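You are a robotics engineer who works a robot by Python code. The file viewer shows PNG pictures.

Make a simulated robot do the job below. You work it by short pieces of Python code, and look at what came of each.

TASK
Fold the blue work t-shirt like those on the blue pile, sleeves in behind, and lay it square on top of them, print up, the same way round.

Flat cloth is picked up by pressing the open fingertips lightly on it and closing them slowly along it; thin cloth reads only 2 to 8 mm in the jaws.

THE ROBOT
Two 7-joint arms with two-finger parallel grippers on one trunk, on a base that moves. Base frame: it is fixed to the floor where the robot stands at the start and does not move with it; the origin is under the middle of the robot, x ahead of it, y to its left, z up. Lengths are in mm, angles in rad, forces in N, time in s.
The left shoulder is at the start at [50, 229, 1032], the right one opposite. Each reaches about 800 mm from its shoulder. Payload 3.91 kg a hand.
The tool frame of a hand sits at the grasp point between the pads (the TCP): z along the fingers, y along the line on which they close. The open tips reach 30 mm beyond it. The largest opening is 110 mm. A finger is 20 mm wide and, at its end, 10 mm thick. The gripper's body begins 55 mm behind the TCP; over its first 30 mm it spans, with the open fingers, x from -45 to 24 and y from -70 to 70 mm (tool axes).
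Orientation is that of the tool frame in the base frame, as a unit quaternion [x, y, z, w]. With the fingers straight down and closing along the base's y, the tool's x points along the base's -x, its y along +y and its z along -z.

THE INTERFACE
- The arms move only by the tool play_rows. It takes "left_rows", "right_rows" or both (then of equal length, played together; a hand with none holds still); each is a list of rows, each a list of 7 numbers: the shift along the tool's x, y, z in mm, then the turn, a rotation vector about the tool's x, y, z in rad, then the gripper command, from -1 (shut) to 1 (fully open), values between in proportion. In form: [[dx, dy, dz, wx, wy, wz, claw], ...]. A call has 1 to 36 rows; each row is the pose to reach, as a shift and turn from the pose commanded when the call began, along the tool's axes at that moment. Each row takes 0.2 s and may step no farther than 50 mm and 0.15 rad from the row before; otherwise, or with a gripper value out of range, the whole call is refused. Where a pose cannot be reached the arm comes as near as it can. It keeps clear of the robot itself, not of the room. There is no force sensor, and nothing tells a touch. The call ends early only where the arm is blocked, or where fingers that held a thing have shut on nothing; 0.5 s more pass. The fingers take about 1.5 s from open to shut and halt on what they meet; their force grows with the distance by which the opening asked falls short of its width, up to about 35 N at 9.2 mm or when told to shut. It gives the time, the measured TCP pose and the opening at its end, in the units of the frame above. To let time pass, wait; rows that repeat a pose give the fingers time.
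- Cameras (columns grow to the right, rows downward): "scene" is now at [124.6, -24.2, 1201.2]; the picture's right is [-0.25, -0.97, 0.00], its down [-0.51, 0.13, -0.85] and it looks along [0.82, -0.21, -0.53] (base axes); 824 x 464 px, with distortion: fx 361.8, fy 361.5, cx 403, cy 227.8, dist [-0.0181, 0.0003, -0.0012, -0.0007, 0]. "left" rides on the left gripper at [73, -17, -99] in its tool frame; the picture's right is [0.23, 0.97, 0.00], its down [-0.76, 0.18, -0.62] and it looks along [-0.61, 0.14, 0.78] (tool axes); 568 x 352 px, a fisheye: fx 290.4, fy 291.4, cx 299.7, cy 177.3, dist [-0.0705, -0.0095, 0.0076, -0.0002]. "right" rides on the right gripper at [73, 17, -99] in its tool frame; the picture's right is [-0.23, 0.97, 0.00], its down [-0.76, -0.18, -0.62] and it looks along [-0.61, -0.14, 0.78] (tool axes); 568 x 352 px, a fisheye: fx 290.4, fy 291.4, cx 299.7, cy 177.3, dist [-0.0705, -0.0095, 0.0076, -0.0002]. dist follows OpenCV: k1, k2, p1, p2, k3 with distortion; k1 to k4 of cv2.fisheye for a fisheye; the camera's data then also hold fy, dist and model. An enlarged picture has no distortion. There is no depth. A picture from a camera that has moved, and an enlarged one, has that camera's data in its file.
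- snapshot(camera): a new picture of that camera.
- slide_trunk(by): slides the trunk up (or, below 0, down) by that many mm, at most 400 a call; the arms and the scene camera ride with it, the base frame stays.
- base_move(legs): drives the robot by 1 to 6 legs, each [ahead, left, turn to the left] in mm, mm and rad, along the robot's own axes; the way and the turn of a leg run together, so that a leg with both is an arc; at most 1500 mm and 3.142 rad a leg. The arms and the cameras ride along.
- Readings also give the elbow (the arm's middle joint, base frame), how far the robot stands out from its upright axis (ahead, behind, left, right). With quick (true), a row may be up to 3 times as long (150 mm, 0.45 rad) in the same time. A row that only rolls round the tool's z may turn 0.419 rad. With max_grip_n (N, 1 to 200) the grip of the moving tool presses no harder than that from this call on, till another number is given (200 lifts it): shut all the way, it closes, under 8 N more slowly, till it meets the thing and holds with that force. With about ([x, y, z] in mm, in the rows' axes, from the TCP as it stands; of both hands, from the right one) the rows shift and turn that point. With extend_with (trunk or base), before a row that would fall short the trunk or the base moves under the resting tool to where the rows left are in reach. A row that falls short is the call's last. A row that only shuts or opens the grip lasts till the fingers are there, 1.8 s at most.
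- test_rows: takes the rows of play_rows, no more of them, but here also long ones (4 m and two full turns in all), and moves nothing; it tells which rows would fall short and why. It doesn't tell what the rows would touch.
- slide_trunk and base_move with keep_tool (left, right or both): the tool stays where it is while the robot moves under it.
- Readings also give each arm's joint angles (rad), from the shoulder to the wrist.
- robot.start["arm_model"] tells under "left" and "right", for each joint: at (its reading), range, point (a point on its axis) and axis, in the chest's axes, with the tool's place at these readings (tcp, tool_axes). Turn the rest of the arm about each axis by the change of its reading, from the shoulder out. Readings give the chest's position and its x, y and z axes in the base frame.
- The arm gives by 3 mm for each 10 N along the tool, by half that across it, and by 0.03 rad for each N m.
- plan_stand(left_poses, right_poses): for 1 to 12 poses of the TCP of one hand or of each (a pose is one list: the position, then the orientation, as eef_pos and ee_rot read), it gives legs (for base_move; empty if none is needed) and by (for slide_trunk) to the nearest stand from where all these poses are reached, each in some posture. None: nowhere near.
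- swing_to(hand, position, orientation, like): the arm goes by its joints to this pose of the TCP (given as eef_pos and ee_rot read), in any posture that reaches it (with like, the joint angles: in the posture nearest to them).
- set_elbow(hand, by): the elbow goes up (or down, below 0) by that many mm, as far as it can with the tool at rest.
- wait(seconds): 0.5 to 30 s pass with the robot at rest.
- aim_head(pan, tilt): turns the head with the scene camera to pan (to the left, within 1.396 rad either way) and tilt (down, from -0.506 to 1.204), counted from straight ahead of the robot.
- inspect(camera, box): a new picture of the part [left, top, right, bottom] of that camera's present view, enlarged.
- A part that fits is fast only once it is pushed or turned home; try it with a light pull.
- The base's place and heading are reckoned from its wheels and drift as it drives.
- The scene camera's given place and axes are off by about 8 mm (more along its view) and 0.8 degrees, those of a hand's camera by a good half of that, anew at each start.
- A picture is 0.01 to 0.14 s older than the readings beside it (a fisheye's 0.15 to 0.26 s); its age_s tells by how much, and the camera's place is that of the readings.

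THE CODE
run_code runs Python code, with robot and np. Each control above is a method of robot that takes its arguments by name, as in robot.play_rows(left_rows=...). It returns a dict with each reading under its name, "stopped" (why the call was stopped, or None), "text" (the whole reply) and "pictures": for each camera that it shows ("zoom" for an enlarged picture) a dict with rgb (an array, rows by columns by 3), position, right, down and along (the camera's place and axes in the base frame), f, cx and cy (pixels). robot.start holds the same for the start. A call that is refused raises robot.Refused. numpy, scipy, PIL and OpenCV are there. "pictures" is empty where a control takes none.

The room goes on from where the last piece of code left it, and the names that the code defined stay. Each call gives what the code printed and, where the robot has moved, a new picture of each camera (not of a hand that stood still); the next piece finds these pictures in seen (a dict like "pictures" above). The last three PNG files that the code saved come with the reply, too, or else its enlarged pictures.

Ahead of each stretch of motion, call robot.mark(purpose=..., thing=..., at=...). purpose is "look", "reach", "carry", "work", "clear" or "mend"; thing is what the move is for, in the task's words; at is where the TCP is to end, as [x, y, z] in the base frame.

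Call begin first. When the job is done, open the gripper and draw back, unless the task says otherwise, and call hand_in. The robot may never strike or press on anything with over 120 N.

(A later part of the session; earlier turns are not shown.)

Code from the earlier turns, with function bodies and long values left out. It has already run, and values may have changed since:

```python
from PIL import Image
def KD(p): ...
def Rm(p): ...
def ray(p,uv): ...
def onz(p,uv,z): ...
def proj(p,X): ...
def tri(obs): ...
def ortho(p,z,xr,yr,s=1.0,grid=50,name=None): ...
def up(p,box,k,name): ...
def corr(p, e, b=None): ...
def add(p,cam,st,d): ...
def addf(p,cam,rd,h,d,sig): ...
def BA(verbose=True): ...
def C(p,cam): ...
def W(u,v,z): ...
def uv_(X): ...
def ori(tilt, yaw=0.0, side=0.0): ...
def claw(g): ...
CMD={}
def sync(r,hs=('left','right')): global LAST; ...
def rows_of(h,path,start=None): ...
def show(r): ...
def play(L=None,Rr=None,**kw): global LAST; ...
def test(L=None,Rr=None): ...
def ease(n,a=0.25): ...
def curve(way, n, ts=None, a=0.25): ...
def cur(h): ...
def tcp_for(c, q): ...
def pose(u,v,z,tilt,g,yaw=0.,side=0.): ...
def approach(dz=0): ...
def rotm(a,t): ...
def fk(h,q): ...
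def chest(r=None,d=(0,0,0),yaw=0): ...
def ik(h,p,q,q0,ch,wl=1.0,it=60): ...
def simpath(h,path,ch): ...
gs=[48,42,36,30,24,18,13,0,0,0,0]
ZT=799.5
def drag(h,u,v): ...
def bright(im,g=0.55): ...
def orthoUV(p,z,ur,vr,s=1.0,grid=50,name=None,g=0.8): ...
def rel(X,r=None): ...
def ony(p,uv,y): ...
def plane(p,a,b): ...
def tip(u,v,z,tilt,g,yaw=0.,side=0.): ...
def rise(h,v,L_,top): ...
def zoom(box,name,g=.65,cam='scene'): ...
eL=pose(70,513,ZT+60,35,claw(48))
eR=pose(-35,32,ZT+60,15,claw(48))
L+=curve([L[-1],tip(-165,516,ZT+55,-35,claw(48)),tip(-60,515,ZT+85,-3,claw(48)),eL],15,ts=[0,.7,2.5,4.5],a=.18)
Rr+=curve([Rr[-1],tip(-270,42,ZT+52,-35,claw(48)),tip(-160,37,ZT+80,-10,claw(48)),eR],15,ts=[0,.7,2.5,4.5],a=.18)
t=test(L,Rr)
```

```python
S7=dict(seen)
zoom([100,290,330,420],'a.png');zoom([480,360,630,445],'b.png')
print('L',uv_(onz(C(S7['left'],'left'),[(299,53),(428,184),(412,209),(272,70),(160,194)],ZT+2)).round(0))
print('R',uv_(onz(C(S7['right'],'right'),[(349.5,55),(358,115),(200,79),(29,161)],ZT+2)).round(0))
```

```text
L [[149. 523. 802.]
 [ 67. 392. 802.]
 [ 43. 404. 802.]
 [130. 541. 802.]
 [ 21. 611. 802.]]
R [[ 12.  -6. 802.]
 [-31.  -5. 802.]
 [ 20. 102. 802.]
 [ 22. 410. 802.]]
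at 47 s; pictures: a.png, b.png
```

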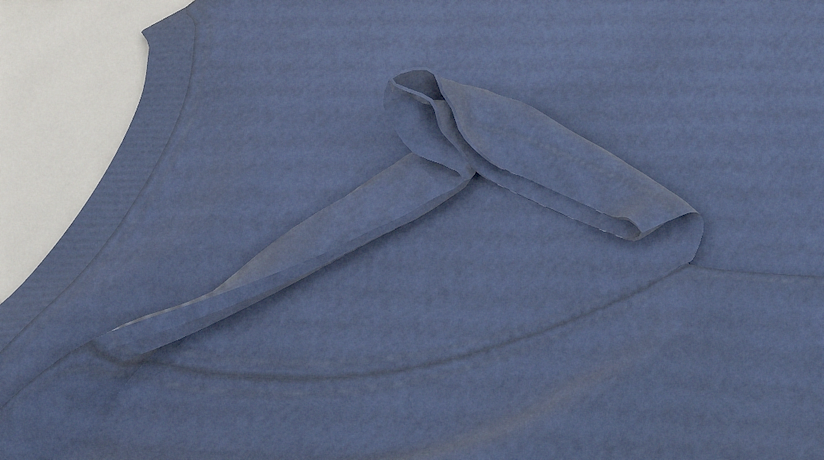

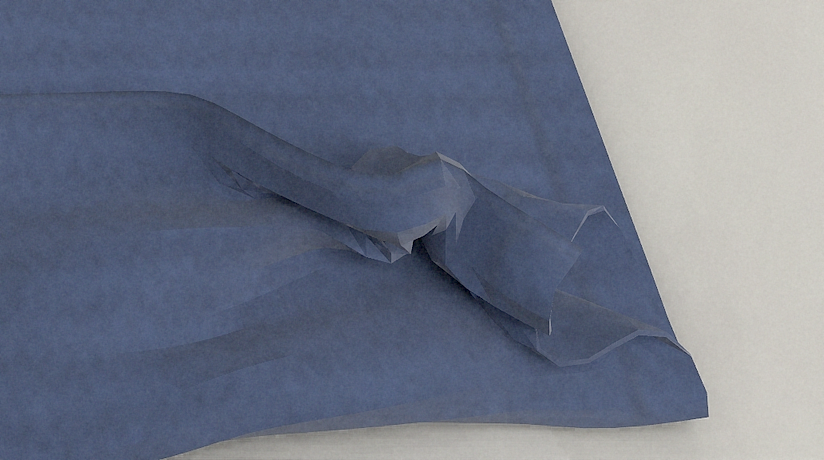

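```python
sL=tip(-285,515,ZT+8,5,claw(14));sR=tip(-358,72,ZT+9,0,claw(14))
L=curve([cur('left'),tip(-230,515,ZT+60,12,claw(25)),tip(-280,515,ZT+35,5,claw(14)),sL],13,ts=[0,7.5,10,12])
Rr=curve([cur('right'),tip(-300,66,ZT+62,4,claw(25)),tip(-355,72,ZT+38,0,claw(14)),sR],13,ts=[0,7.5,10,12])
L2=curve([sL,tip(-250,513,ZT+8,5,claw(50)),tip(-205,510,ZT+8,5,claw(95)),tip(-165,510,ZT+9,7,claw(105)),tip(-120,510,ZT+45,12,claw(100))],13,ts=[0,3,6.5,9,12],a=.15)
R2_=curve([sR,tip(-330,55,ZT+8,0,claw(26)),tip(-298,33,ZT+8,0,claw(40)),tip(-262,12,ZT+9,2,claw(48)),tip(-215,10,ZT+45,5,claw(48))],13,ts=[0,3,6.5,9,12],a=.15)
t=test(L+L2,Rr+R2_)
if 'every row' in t['text']:
    robot.mark(purpose='mend',thing='smooth the near sleeve and hem corner',at=L2[-1][0].tolist())
    r=play(L+L2,Rr+R2_)
    p=robot.snapshot(camera='scene')['pictures']['scene']
    a=orthoUV(C(p,'scene'),ZT+5,(-450,200),(-100,800),s=1.4,name='o.png',g=.7)
    zoom([100,270,350,420],'a.png');zoom([470,340,640,450],'b.png')
```

```text
every row is in reach
Traceback (most recent call last):
  File "code35", line 9, in <module>
    r=play(L+L2,Rr+R2_)
  File "code12", line 33, in play
    r=robot.play_rows(**a,**kw);LAST=r
Refused: row 4 steps farther than a row can; nothing moved
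at 47 s; pictures: scene
```

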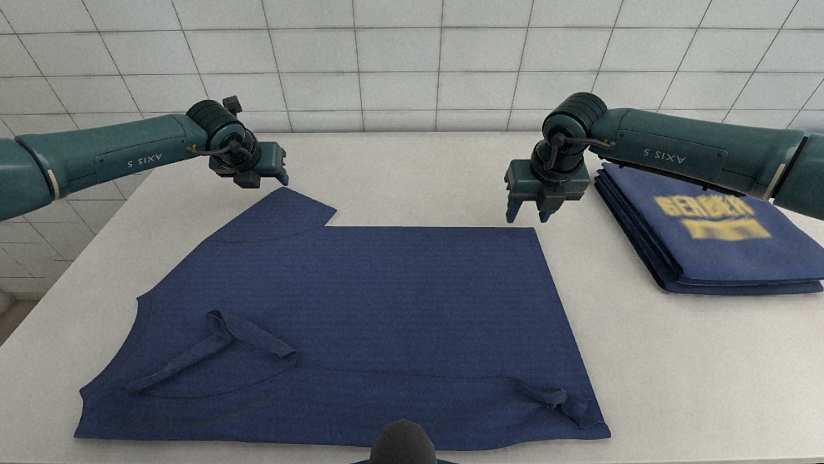

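```python
def steps(h,path):
    pp=[cur(h)]+path
    return round(max(np.linalg.norm(b[0]-a[0]) for a,b in zip(pp,pp[1:])),1),round(max((b[1]*a[1].inv()).magnitude() for a,b in zip(pp,pp[1:])),3)
L=curve([cur('left'),tip(-230,515,ZT+60,12,claw(25)),tip(-280,515,ZT+35,5,claw(14)),sL],15,ts=[0,9,11.5,13.5],a=.2)
Rr=curve([cur('right'),tip(-300,66,ZT+62,4,claw(25)),tip(-355,72,ZT+38,0,claw(14)),sR],15,ts=[0,9,11.5,13.5],a=.2)
print(steps('left',L+L2),steps('right',Rr+R2_))
r=play(L+L2,Rr+R2_)
p=robot.snapshot(camera='scene')['pictures']['scene']
a=orthoUV(C(p,'scene'),ZT+5,(-450,200),(-100,800),s=1.4,name='o.png',g=.7)
zoom([100,270,350,420],'a.png');zoom([470,340,640,450],'b.png');
```

```text
(np.float64(41.0), 0.053) (np.float64(35.6), 0.03)
t 53.0 stopped None
left uvz [-126.4  510.2  874.6] err [-0.2  0.2  0.8] rot err [ 0.    -0.003  0.002] gap 100.9 j [1.599, 0.909, -1.868, 1.763, -1.782, 1.162, 0.913] elbow [-371.  715. 1142.]
right uvz [-217.8    9.9  874.7] err [-0.2 -0.1  0.3] rot err [-0.001 -0.001 -0.002] gap 47.1 j [1.513, 1.033, -1.77, 2.054, -1.794, 1.323, 1.058] elbow [-400. -233. 1128.]
at 53 s; pictures: scene, right, left, o.png, a.png, b.png
```

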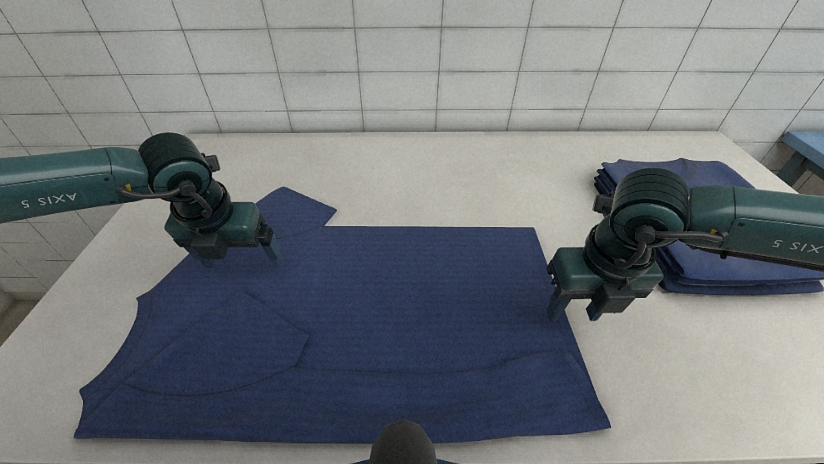

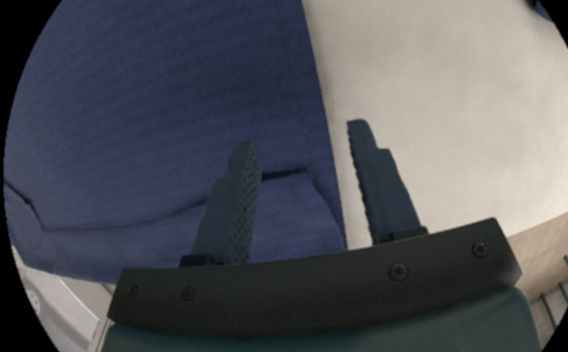

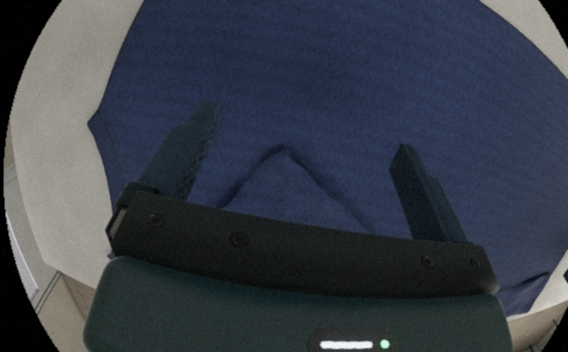

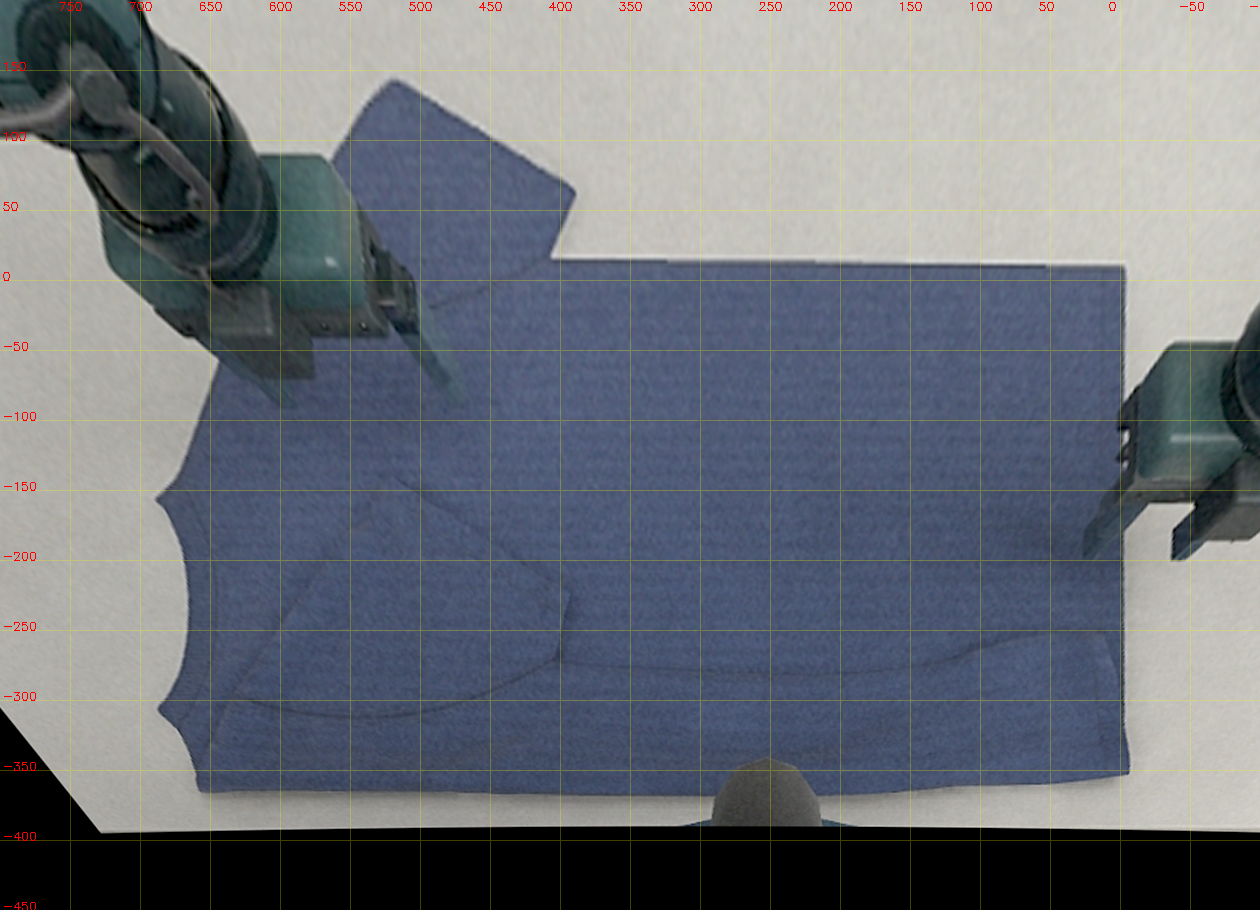

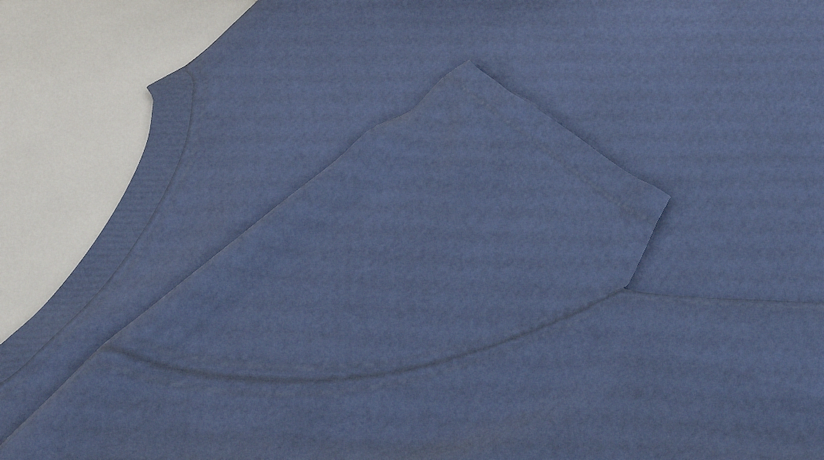

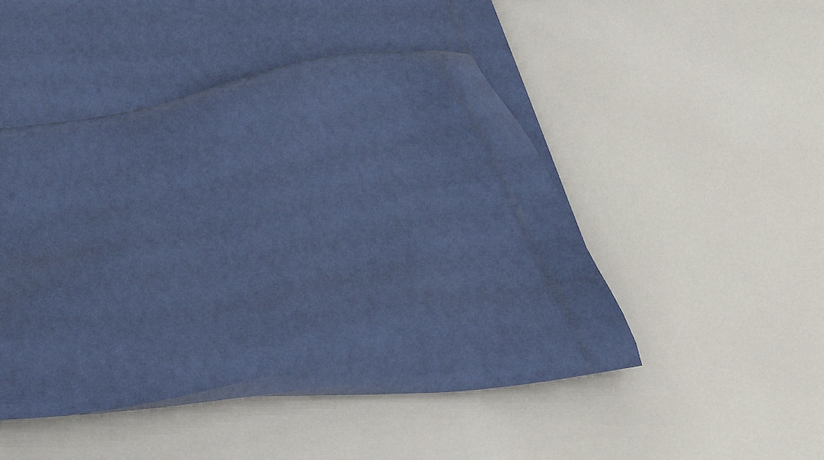

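```python
gl=pose(108,514,ZT-3,32,claw(48));gr=pose(-9,29,ZT-2.5,15,claw(48))
L=curve([cur('left'),pose(85,514,ZT+42,30,claw(48)),pose(108,514,ZT+12,32,claw(48)),gl],14,ts=[0,7,10,13],a=.2)
Rr=curve([cur('right'),pose(-30,28,ZT+42,14,claw(48)),pose(-9,29,ZT+12,15,claw(48)),gr],14,ts=[0,7,10,13],a=.2)
print(steps('left',L),steps('right',Rr))
t=test(L,Rr)
if 'every row' in t['text']:
    robot.mark(purpose='reach',thing='far sleeve and hem corner of the blue t-shirt',at=gl[0].tolist())
    r=play(L,Rr)
```

```text
(np.float64(40.7), 0.05) (np.float64(37.9), 0.025)
every row is in reach
t 56.1 stopped None
left uvz [ 98.8 514.2 827.2] err [-0.9  0.2  0.5] rot err [-0.001 -0.001 -0.003] gap 47.8 j [1.353, 0.339, -1.721, 0.585, -1.693, 0.74, 0.356] elbow [-285.  567. 1073.]
right uvz [ -8.   29.7 832.2] err [0.1 0.7 3.9] rot err [ 0.002 -0.003 -0.   ] gap 47.1 j [1.412, 0.552, -1.721, 1.154, -1.773, 1.093, 0.681] elbow [-305. -122. 1095.]
at 56 s; pictures: scene, right, left
```

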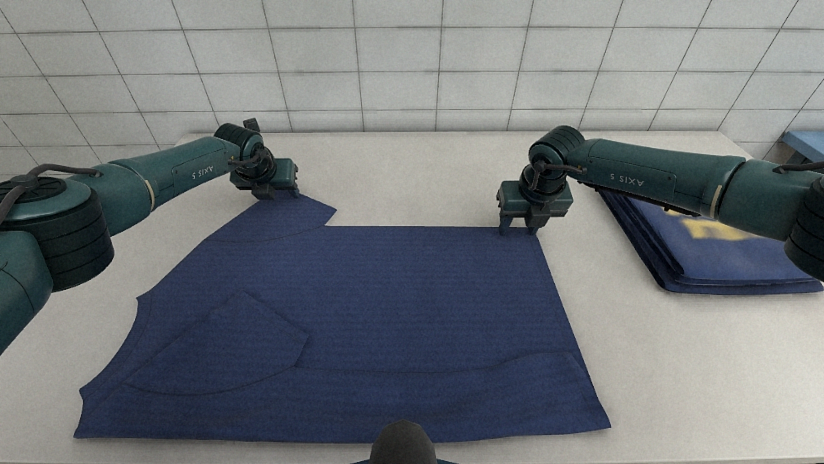

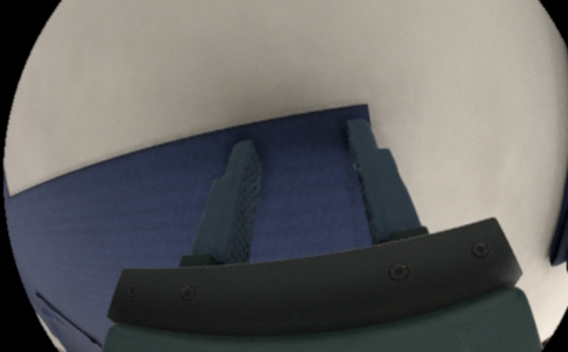

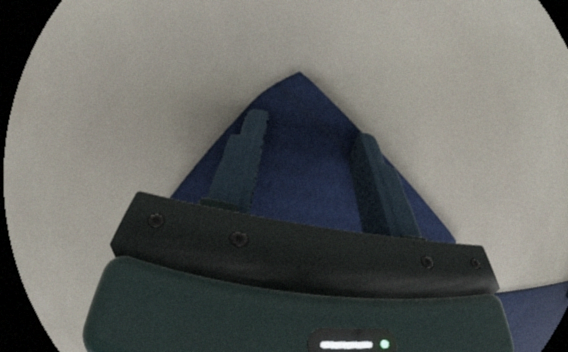

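```python
zl=ZT-7
r=play([pose(108,514,zl,32,claw(48))],None)
if r['left_eef_pos'][2]-CMD['left'][0][2]>1.8:
    robot.mark(purpose='work',thing='pinch the far sleeve and hem corner',at=CMD['left'][0].tolist())
    g2=gs[1:-1]
    L=[pose(108,514,zl,32,claw(g)) for g in g2]
    Rr=[pose(-9,29+min(20,(48-g)/2),ZT-2,15,claw(g)) for g in g2]
    r=play(L,Rr)
```

```text
t 56.7 stopped None
left uvz [ 99.6 514.  826.6] err [-0.2 -0.   3.9] rot err [-0.001 -0.003 -0.003] gap 47.8 j [1.349, 0.33, -1.716, 0.567, -1.688, 0.737, 0.344] elbow [-285.  564. 1072.]
right uvz [ -8.3  29.8 832.3] err [-0.2  0.8  4. ] rot err [ 0.002 -0.005 -0.   ] gap 47.1 j [1.412, 0.552, -1.721, 1.154, -1.775, 1.091, 0.682] elbow [-305. -122. 1095.]
t 58.6 stopped None
left uvz [ 99.5 513.7 826.6] err [-0.3 -0.3  3.9] rot err [-0.003 -0.009  0.003] gap 4.9 j [1.349, 0.335, -1.721, 0.581, -1.698, 0.731, 0.365] elbow [-285.  566. 1072.]
right uvz [ -8.3  49.1 832.3] err [-0.2  0.1  3.5] rot err [-0.002 -0.007 -0.001] gap 4.9 j [1.412, 0.511, -1.723, 1.15, -1.789, 1.1, 0.723] elbow [-300. -111. 1094.]
at 59 s; pictures: scene, right, left
```

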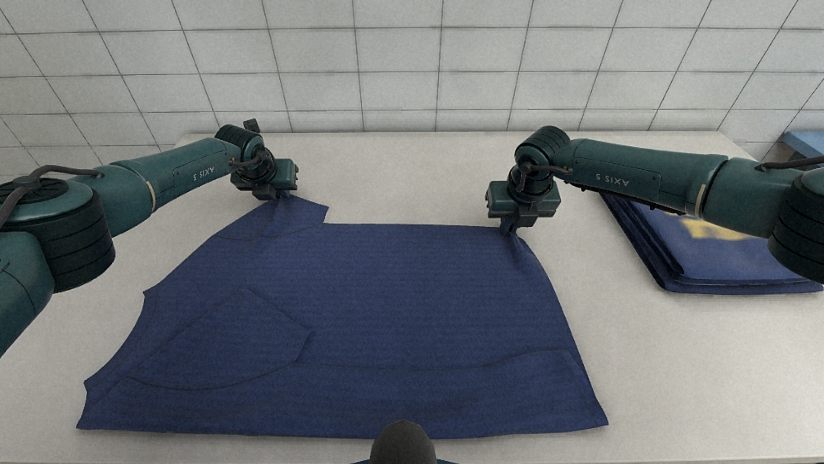

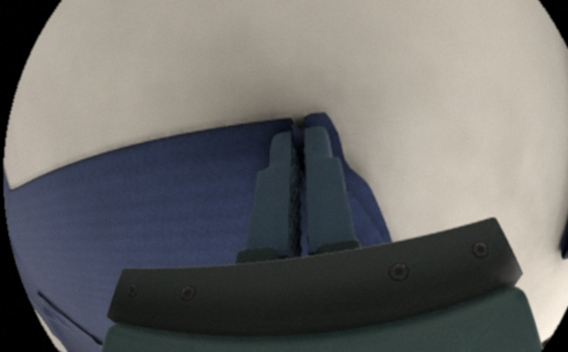

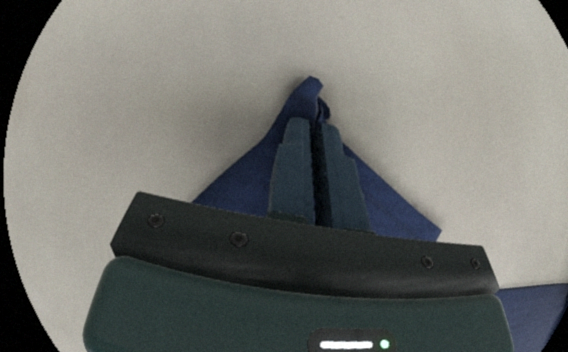

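```python
S8=dict(seen);sc=C(S8['scene'],'scene')
print(uv_(onz(sc,[(77,428),(200,433),(350,437),(470,438),(608,425),(84,382),(143,292),(324,223),(450,225.5)],ZT+3)).round(0))
a=orthoUV(sc,ZT+4,(-450,200),(-100,800),s=1.4,name='o.png',g=.7)
```

```text
[[-354.  661.  802.]
 [-358.  503.  802.]
 [-362.  317.  802.]
 [-363.  171.  802.]
 [-350.   -5.  802.]
 [-296.  689.  802.]
 [-144.  685.  802.]
 [  24.  409.  802.]
 [  16.  159.  802.]]
at 59 s; pictures: o.png
```

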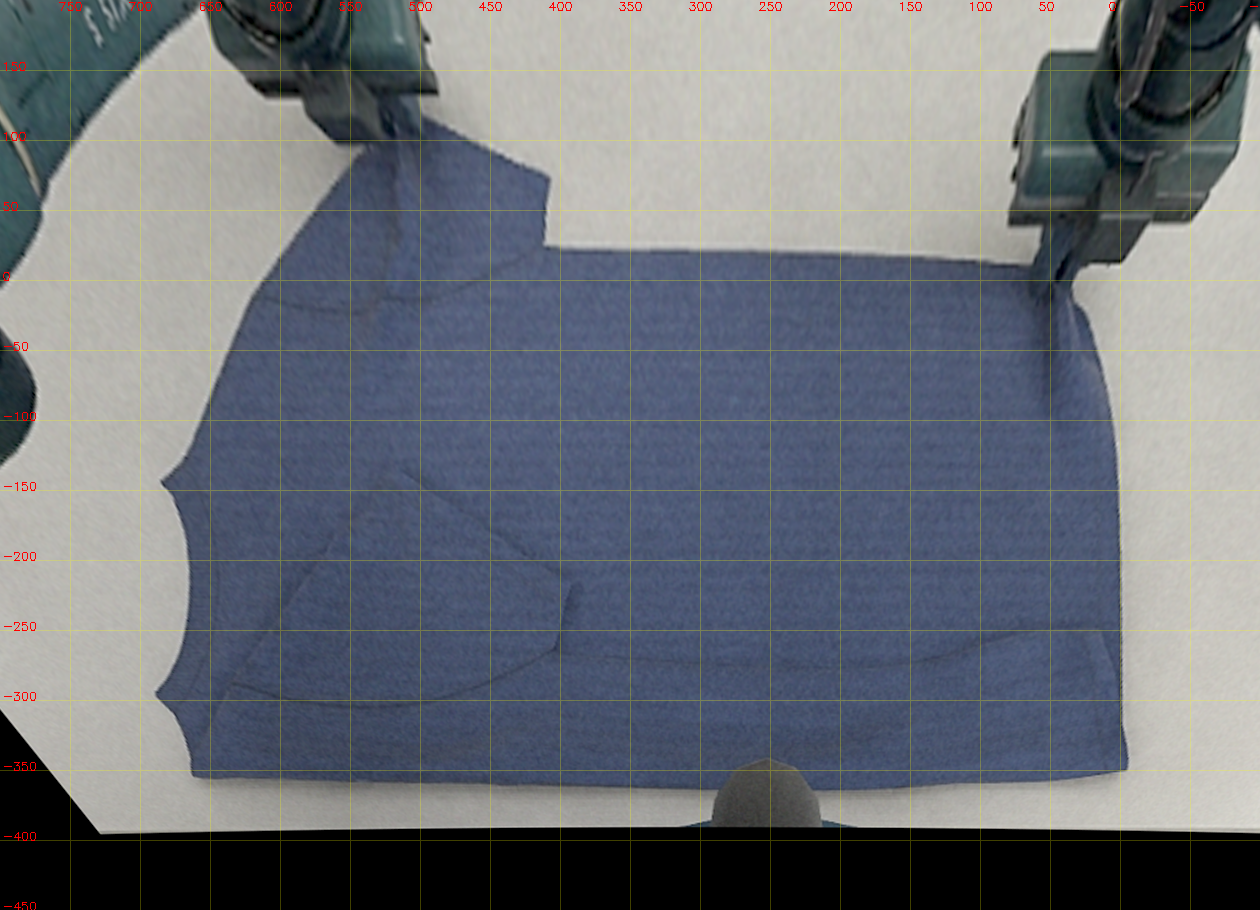

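```python
wl=[cur('left'),tip(108,514,ZT+35,33,-1),tip(72,514,ZT+105,36,-1),tip(5,514,ZT+158,40,-1),tip(-78,514,ZT+168,44,-1),tip(-148,514,ZT+130,44,-1),tip(-193,514,ZT+72,41,-1),tip(-212,514,ZT+26,38,-1)]
wr=[cur('right'),tip(-3,49,ZT+18,17,-1),tip(-17,49,ZT+42,22,-1),tip(-42,49,ZT+60,30,-1),tip(-74,48,ZT+64,38,-1),tip(-96,46,ZT+52,43,-1),tip(-107,44,ZT+36,46,-1),tip(-112,43,ZT+21,47,-1)]
ts=[0,45,125,210,293,373,446,505]
L=curve(wl,21,ts=ts,a=.2);Rr=curve(wr,21,ts=ts,a=.2)
print(steps('left',L),steps('right',Rr))
t=test(L,Rr)
if 'every row' in t['text']:
    robot.mark(purpose='work',thing='fold the far side and sleeve in',at=L[-1][0].tolist())
    r=play(L,Rr)
    p=robot.snapshot(camera='scene')['pictures']['scene']
    a=orthoUV(C(p,'scene'),ZT+5,(-450,200),(-100,800),s=1.4,name='o.png',g=.7)
```

```text
(np.float64(31.2), 0.024) (np.float64(13.2), 0.049)
every row is in reach
t 63.3 stopped None
left uvz [-231.1  513.5  848.9] err [-0.6 -0.5 -0.2] rot err [ 0.002 -0.001  0.004] gap 4.8 j [1.417, 1.227, -2.021, 2.354, -2.773, 1.077, 1.545] elbow [-458.  768. 1115.]
right uvz [-133.9   43.6  841.5] err [0.1 0.6 0.5] rot err [ 0.001 -0.001  0.004] gap 3.6 j [1.531, 0.864, -2.142, 2.061, -2.861, 1.037, 1.794] elbow [-361. -201. 1123.]
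at 63 s; pictures: scene, right, left, o.png
```

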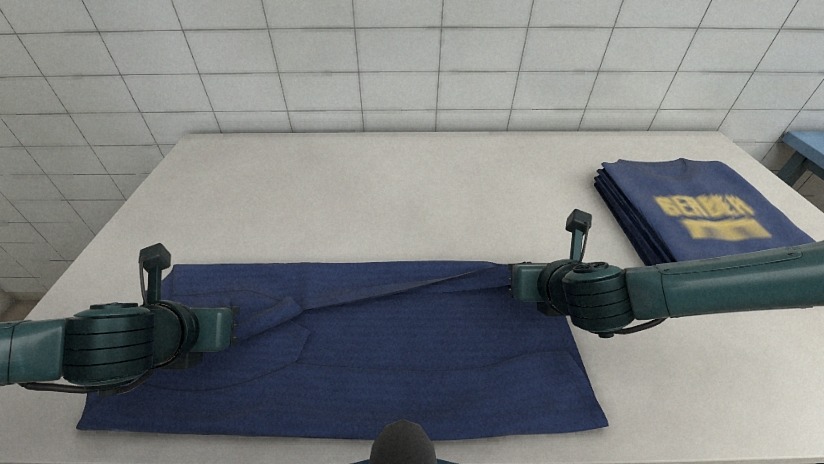

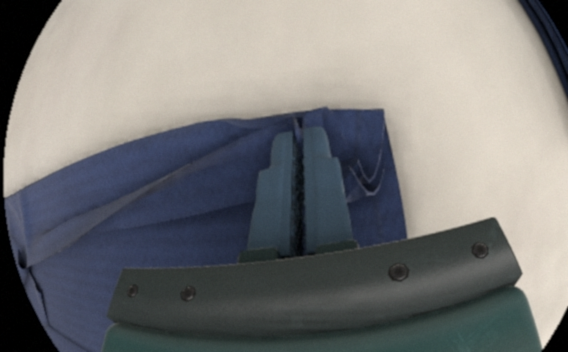

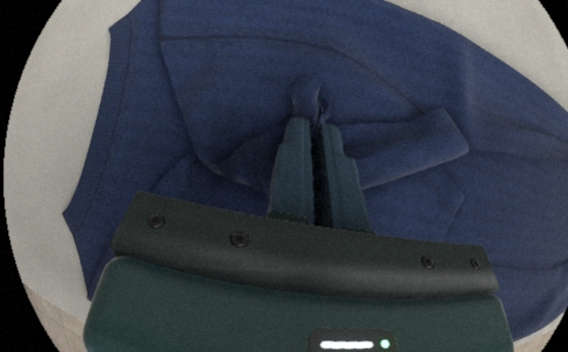

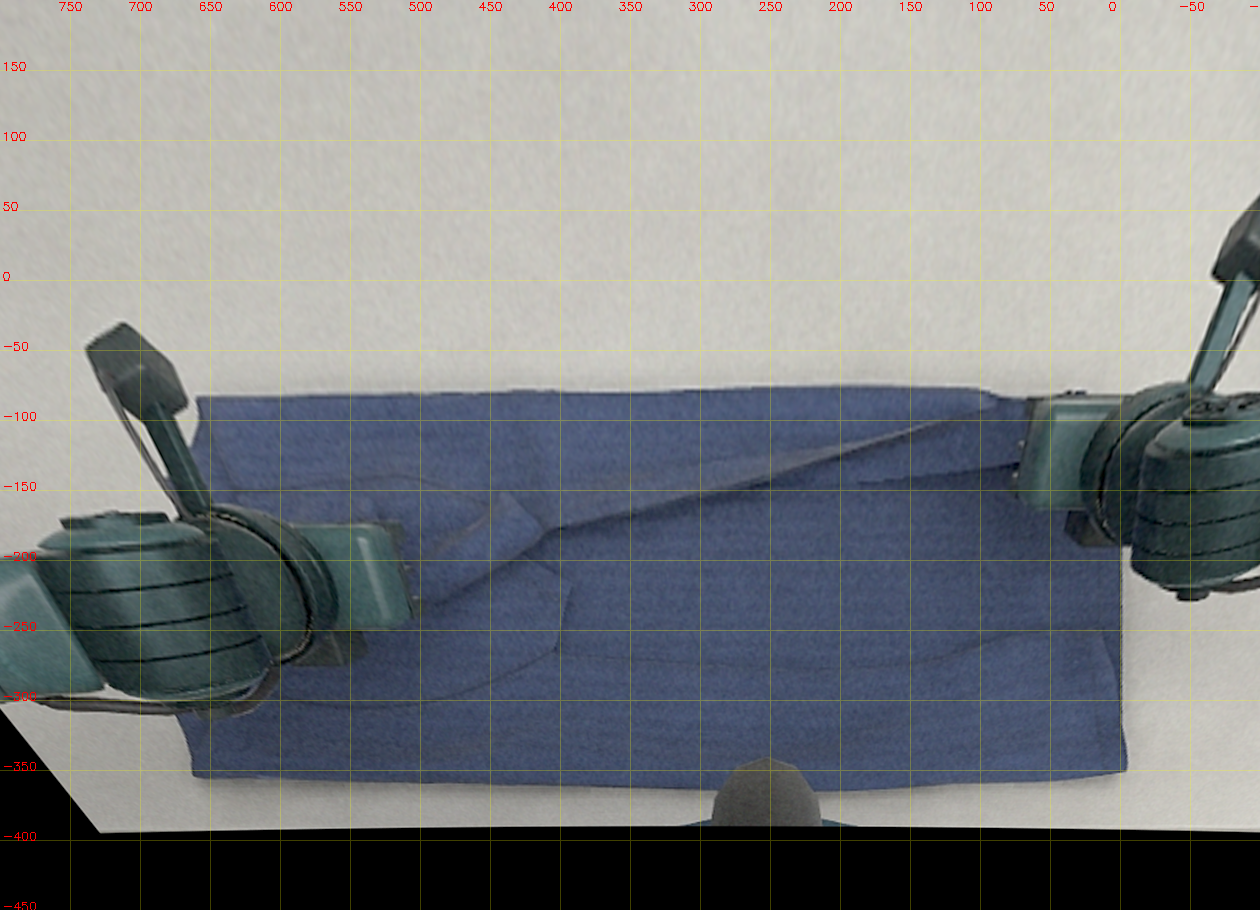

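```python
print(uv_(onz(C(seen['right'],'right'),[(384,110),(330,108),(250,117),(200,122),(405,235)],ZT+5)).round(0))
L=[tip(-214,514,ZT+25,38,-1),tip(-216,514,ZT+24,37,claw(25)),tip(-218,514,ZT+24,36,claw(40)),tip(-221,514,ZT+27,34,claw(46))]
Rr=[tip(-114,43,ZT+20,46,-1),tip(-116,42,ZT+19,45,claw(25)),tip(-118,41,ZT+19,44,claw(40)),tip(-121,40,ZT+22,42,claw(46))]
L+=curve([L[-1],tip(-222,514,ZT+52,25,claw(46)),tip(-150,514,ZT+55,8,claw(16))],8,ts=[0,1.2,3],a=.2)
Rr+=curve([Rr[-1],tip(-122,44,ZT+50,30,claw(46)),tip(-75,75,ZT+55,8,claw(16))],8,ts=[0,1.2,3],a=.2)
print(steps('left',L),steps('right',Rr))
t=test(L,Rr)
if 'every row' in t['text']:
    robot.mark(purpose='clear',thing='far side of the blue t-shirt',at=L[-1][0].tolist())
    r=play(L,Rr)
    p=robot.snapshot(camera='scene')['pictures']['scene']
    a=orthoUV(C(p,'scene'),ZT+8,(-450,50),(-100,800),s=1.4,name='o.png',g=.7)
    zoom([140,240,370,380],'a.png');zoom([430,230,600,330],'b.png')
```

```text
[[ -95.   -5.  804.]
 [ -88.   25.  804.]
 [ -84.   74.  804.]
 [ -79.  108.  804.]
 [-166.   -4.  804.]]
(np.float64(26.6), 0.074) (np.float64(21.0), 0.096)
every row is in reach
t 66.5 stopped None
left uvz [-154.6  514.1  884.3] err [-0.4  0.1  0.1] rot err [ 0.    -0.003 -0.   ] gap 16.2 j [1.66, 0.951, -1.913, 1.834, -1.705, 1.21, 0.913] elbow [-382.  723. 1154.]
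right uvz [-80.3  75.4 885.2] err [-1.1  0.4  1. ] rot err [ 0.004 -0.001  0.002] gap 16.2 j [1.733, 0.559, -2.042, 1.484, -1.506, 1.112, 0.904] elbow [-305. -126. 1178.]
at 66 s; pictures: scene, right, left, o.png, a.png, b.png
```

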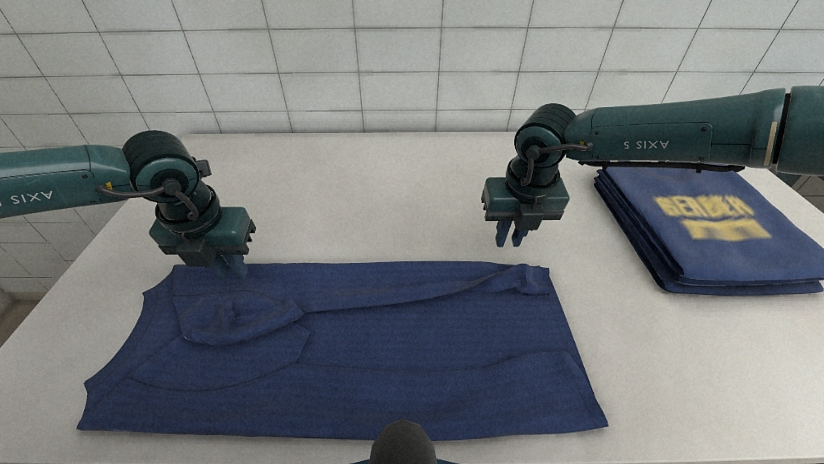

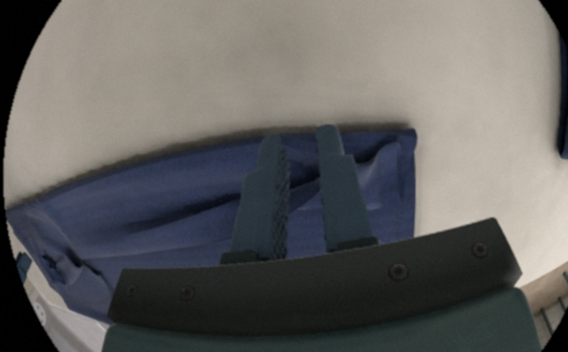

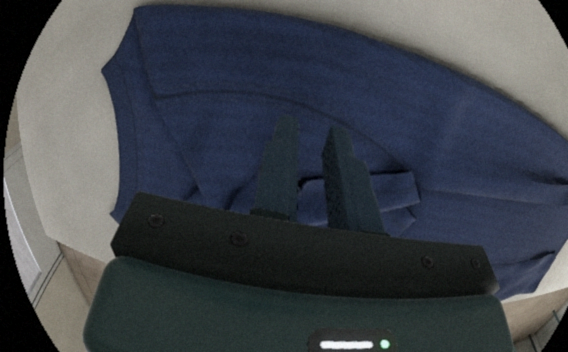

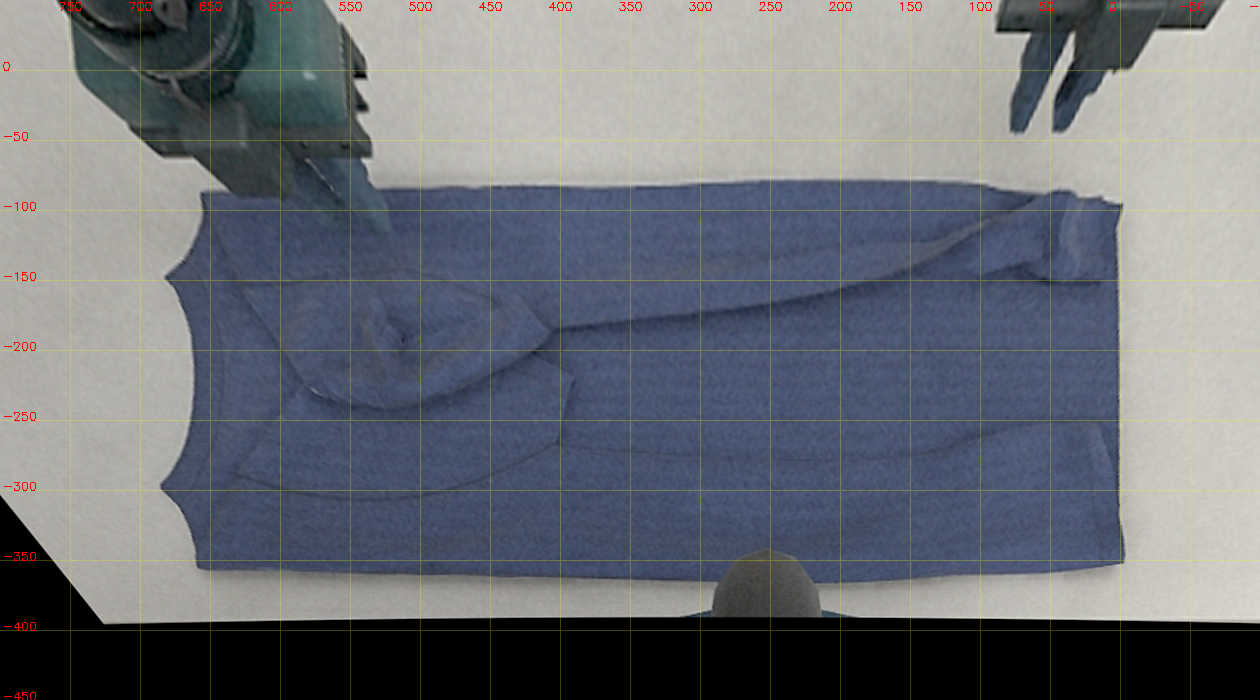

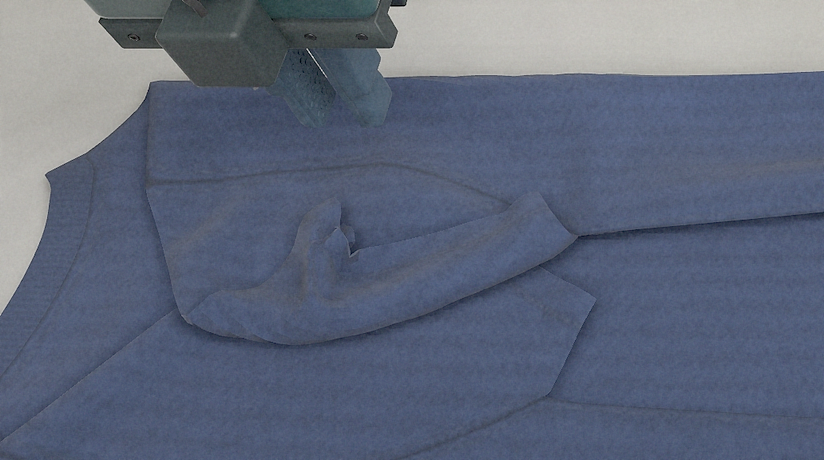

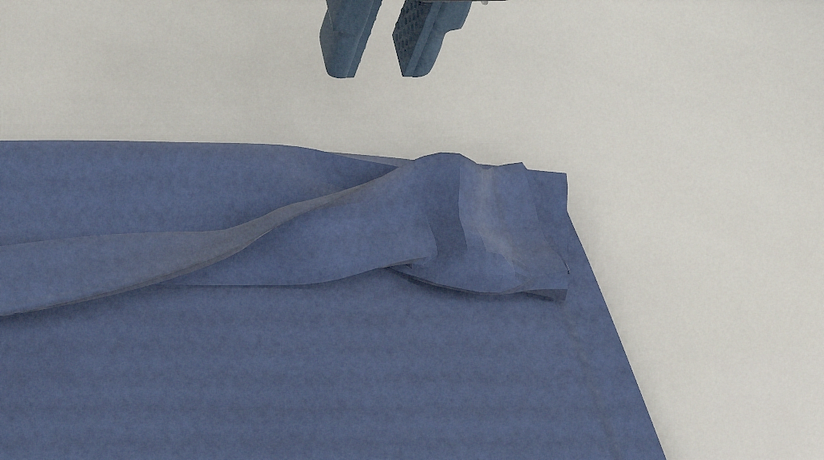

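```python
sL=tip(-146,515,ZT+8,5,claw(16));sR=tip(-101,140,ZT+10,5,claw(16))
L=curve([cur('left'),tip(-146,515,ZT+28,6,claw(16)),sL],5,ts=[0,1,2])
Rr=curve([cur('right'),tip(-98,132,ZT+32,6,claw(16)),sR],5,ts=[0,1.3,2])
L+=curve([sL,tip(-185,513,ZT+9,4,claw(36)),tip(-235,510,ZT+11,3,claw(75)),tip(-285,510,ZT+12,0,claw(95)),tip(-315,505,ZT+55,0,claw(90))],14,ts=[0,3,6.5,9.5,12.5],a=.15)
Rr+=curve([sR,tip(-130,100,ZT+9,4,claw(20)),tip(-160,58,ZT+9,3,claw(28)),tip(-192,20,ZT+11,0,claw(36)),tip(-222,0,ZT+55,0,claw(40))],14,ts=[0,3,6.5,9.5,12.5],a=.15)
print(steps('left',L),steps('right',Rr))
t=test(L,Rr)
if 'every row' in t['text']:
    robot.mark(purpose='work',thing='smooth the far sleeve and hem corner',at=L[-1][0].tolist())
    r=play(L,Rr)
    p=robot.snapshot(camera='scene')['pictures']['scene']
    a=orthoUV(C(p,'scene'),ZT+6,(-450,50),(-100,800),s=1.4,name='o.png',g=.7)
    zoom([130,240,380,400],'a.png');zoom([400,240,630,440],'b.png')
```

```text
(np.float64(18.5), 0.018) (np.float64(28.5), 0.018)
every row is in reach
t 70.6 stopped None
left uvz [-315.2  505.2  885.1] err [-0.2  0.2  0.6] rot err [-0.004 -0.006  0.002] gap 90.5 j [1.662, 1.211, -1.95, 2.36, -1.763, 1.337, 1.166] elbow [-449.  765. 1147.]
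right uvz [-2.227e+02  4.000e-01  8.853e+02] err [-0.7  0.4  0.8] rot err [ 0.002 -0.     0.004] gap 40.0 j [1.868, 0.97, -2.162, 2.014, -1.564, 1.189, 0.99] elbow [-391. -222. 1187.]
at 71 s; pictures: scene, right, left, o.png, a.png, b.png
```

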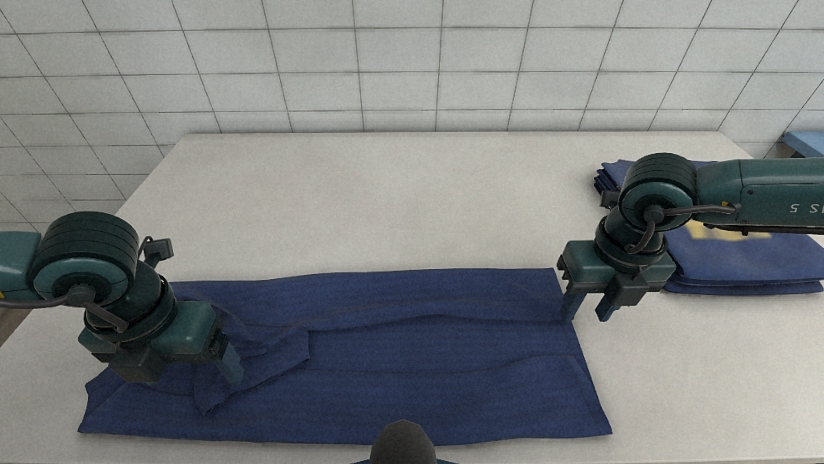

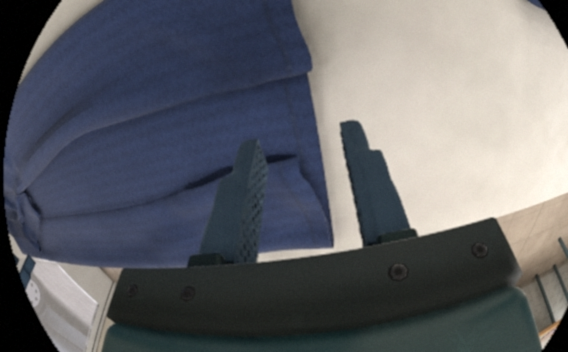

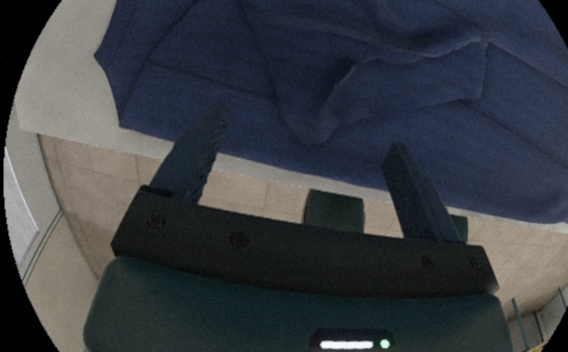

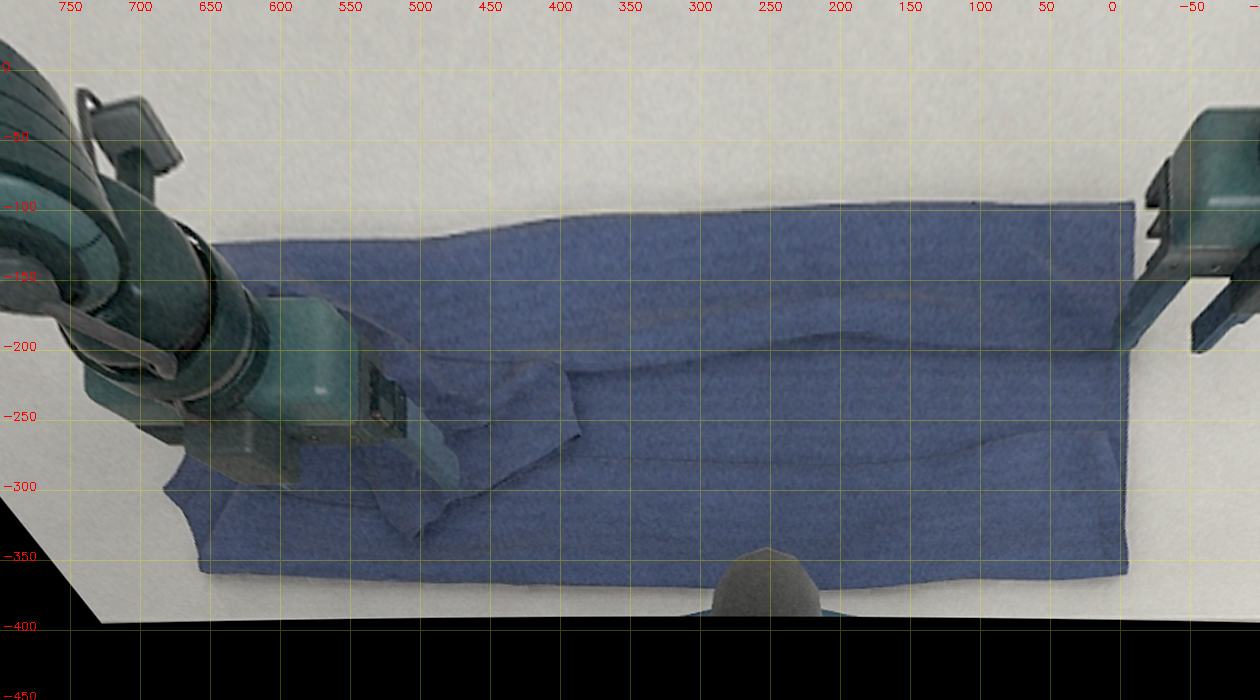

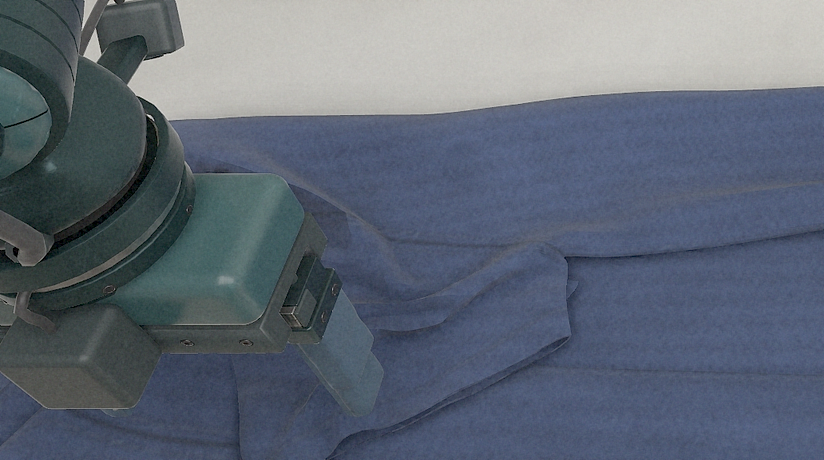

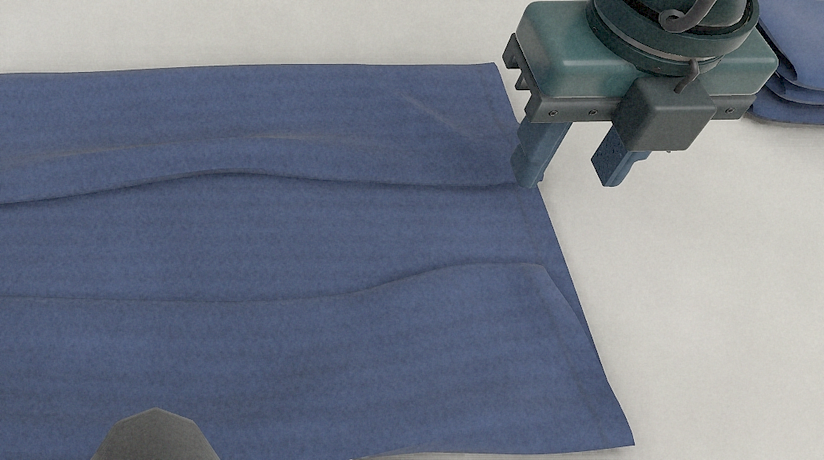

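```python
S9=dict(seen)
a=orthoUV(C(S9['left'],'left'),ZT+8,(-420,-120),(300,760),s=2.2,name='o.png',g=.55)
zoom([60,0,330,170],'a.png',g=.55,cam='left');zoom([260,0,530,170],'b.png',g=.55,cam='left');
```

```text
at 71 s; pictures: o.png, a.png, b.png
```

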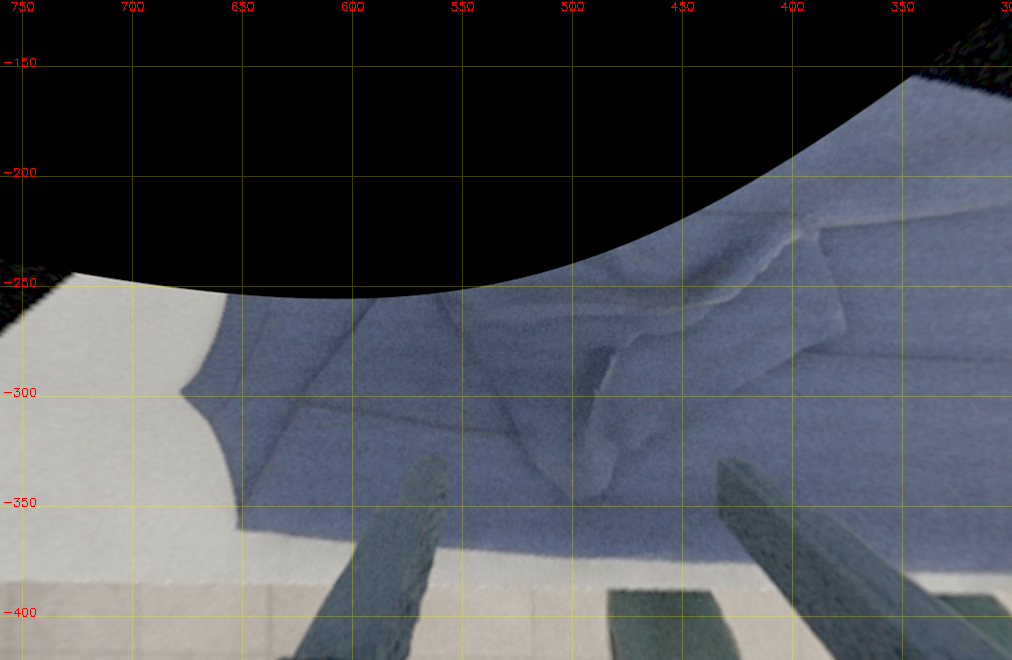

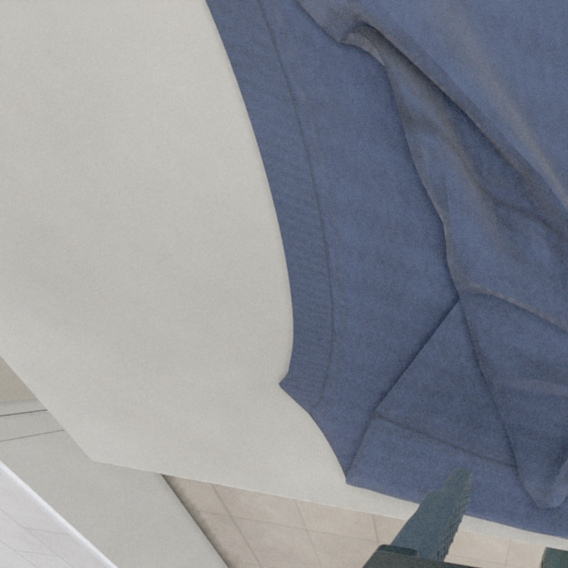

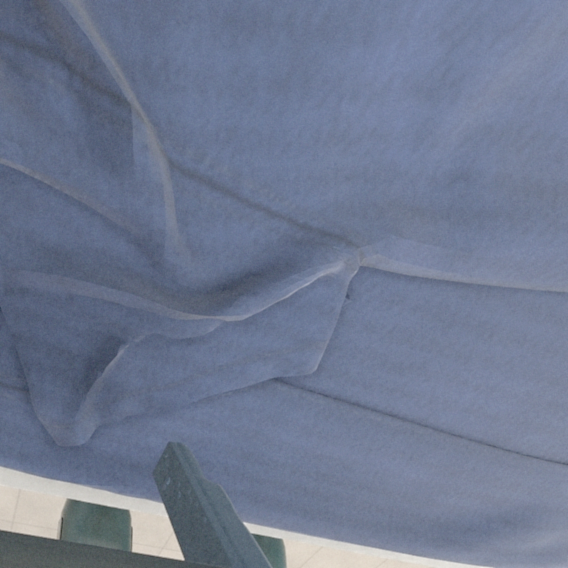

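```python
e=tip(-120,545,ZT+65,10,claw(40))
L=curve([cur('left'),e],8)
robot.mark(purpose='mend',thing='far fold at the shoulder',at=e[0].tolist())
r=play(L,None)
p=robot.snapshot(camera='scene')['pictures']['scene'];pl=robot.snapshot(camera='left')['pictures']['left']
a=orthoUV(C(p,'scene'),ZT+6,(-420,-50),(300,760),s=2.2,name='o.png',g=.6)
zoom([110,255,370,425],'a.png',g=.6);zoom([90,20,450,240],'b.png',g=.55,cam='left');
```

```text
t 72.8 stopped None
left uvz [-125.4  545.3  893.8] err [-0.2  0.3 -0.2] rot err [-0.003  0.    -0.002] gap 39.1 j [1.693, 0.97, -1.916, 1.728, -1.663, 1.19, 0.777] elbow [-386.  727. 1155.]
right uvz [-2.223e+02  6.000e-01  8.847e+02] err [-0.3  0.6  0.2] rot err [ 0.002 -0.     0.002] gap 40.0 j [1.873, 0.97, -2.159, 2.014, -1.557, 1.196, 0.988] elbow [-392. -223. 1184.]
at 73 s; pictures: scene, left, o.png, a.png, b.png
```

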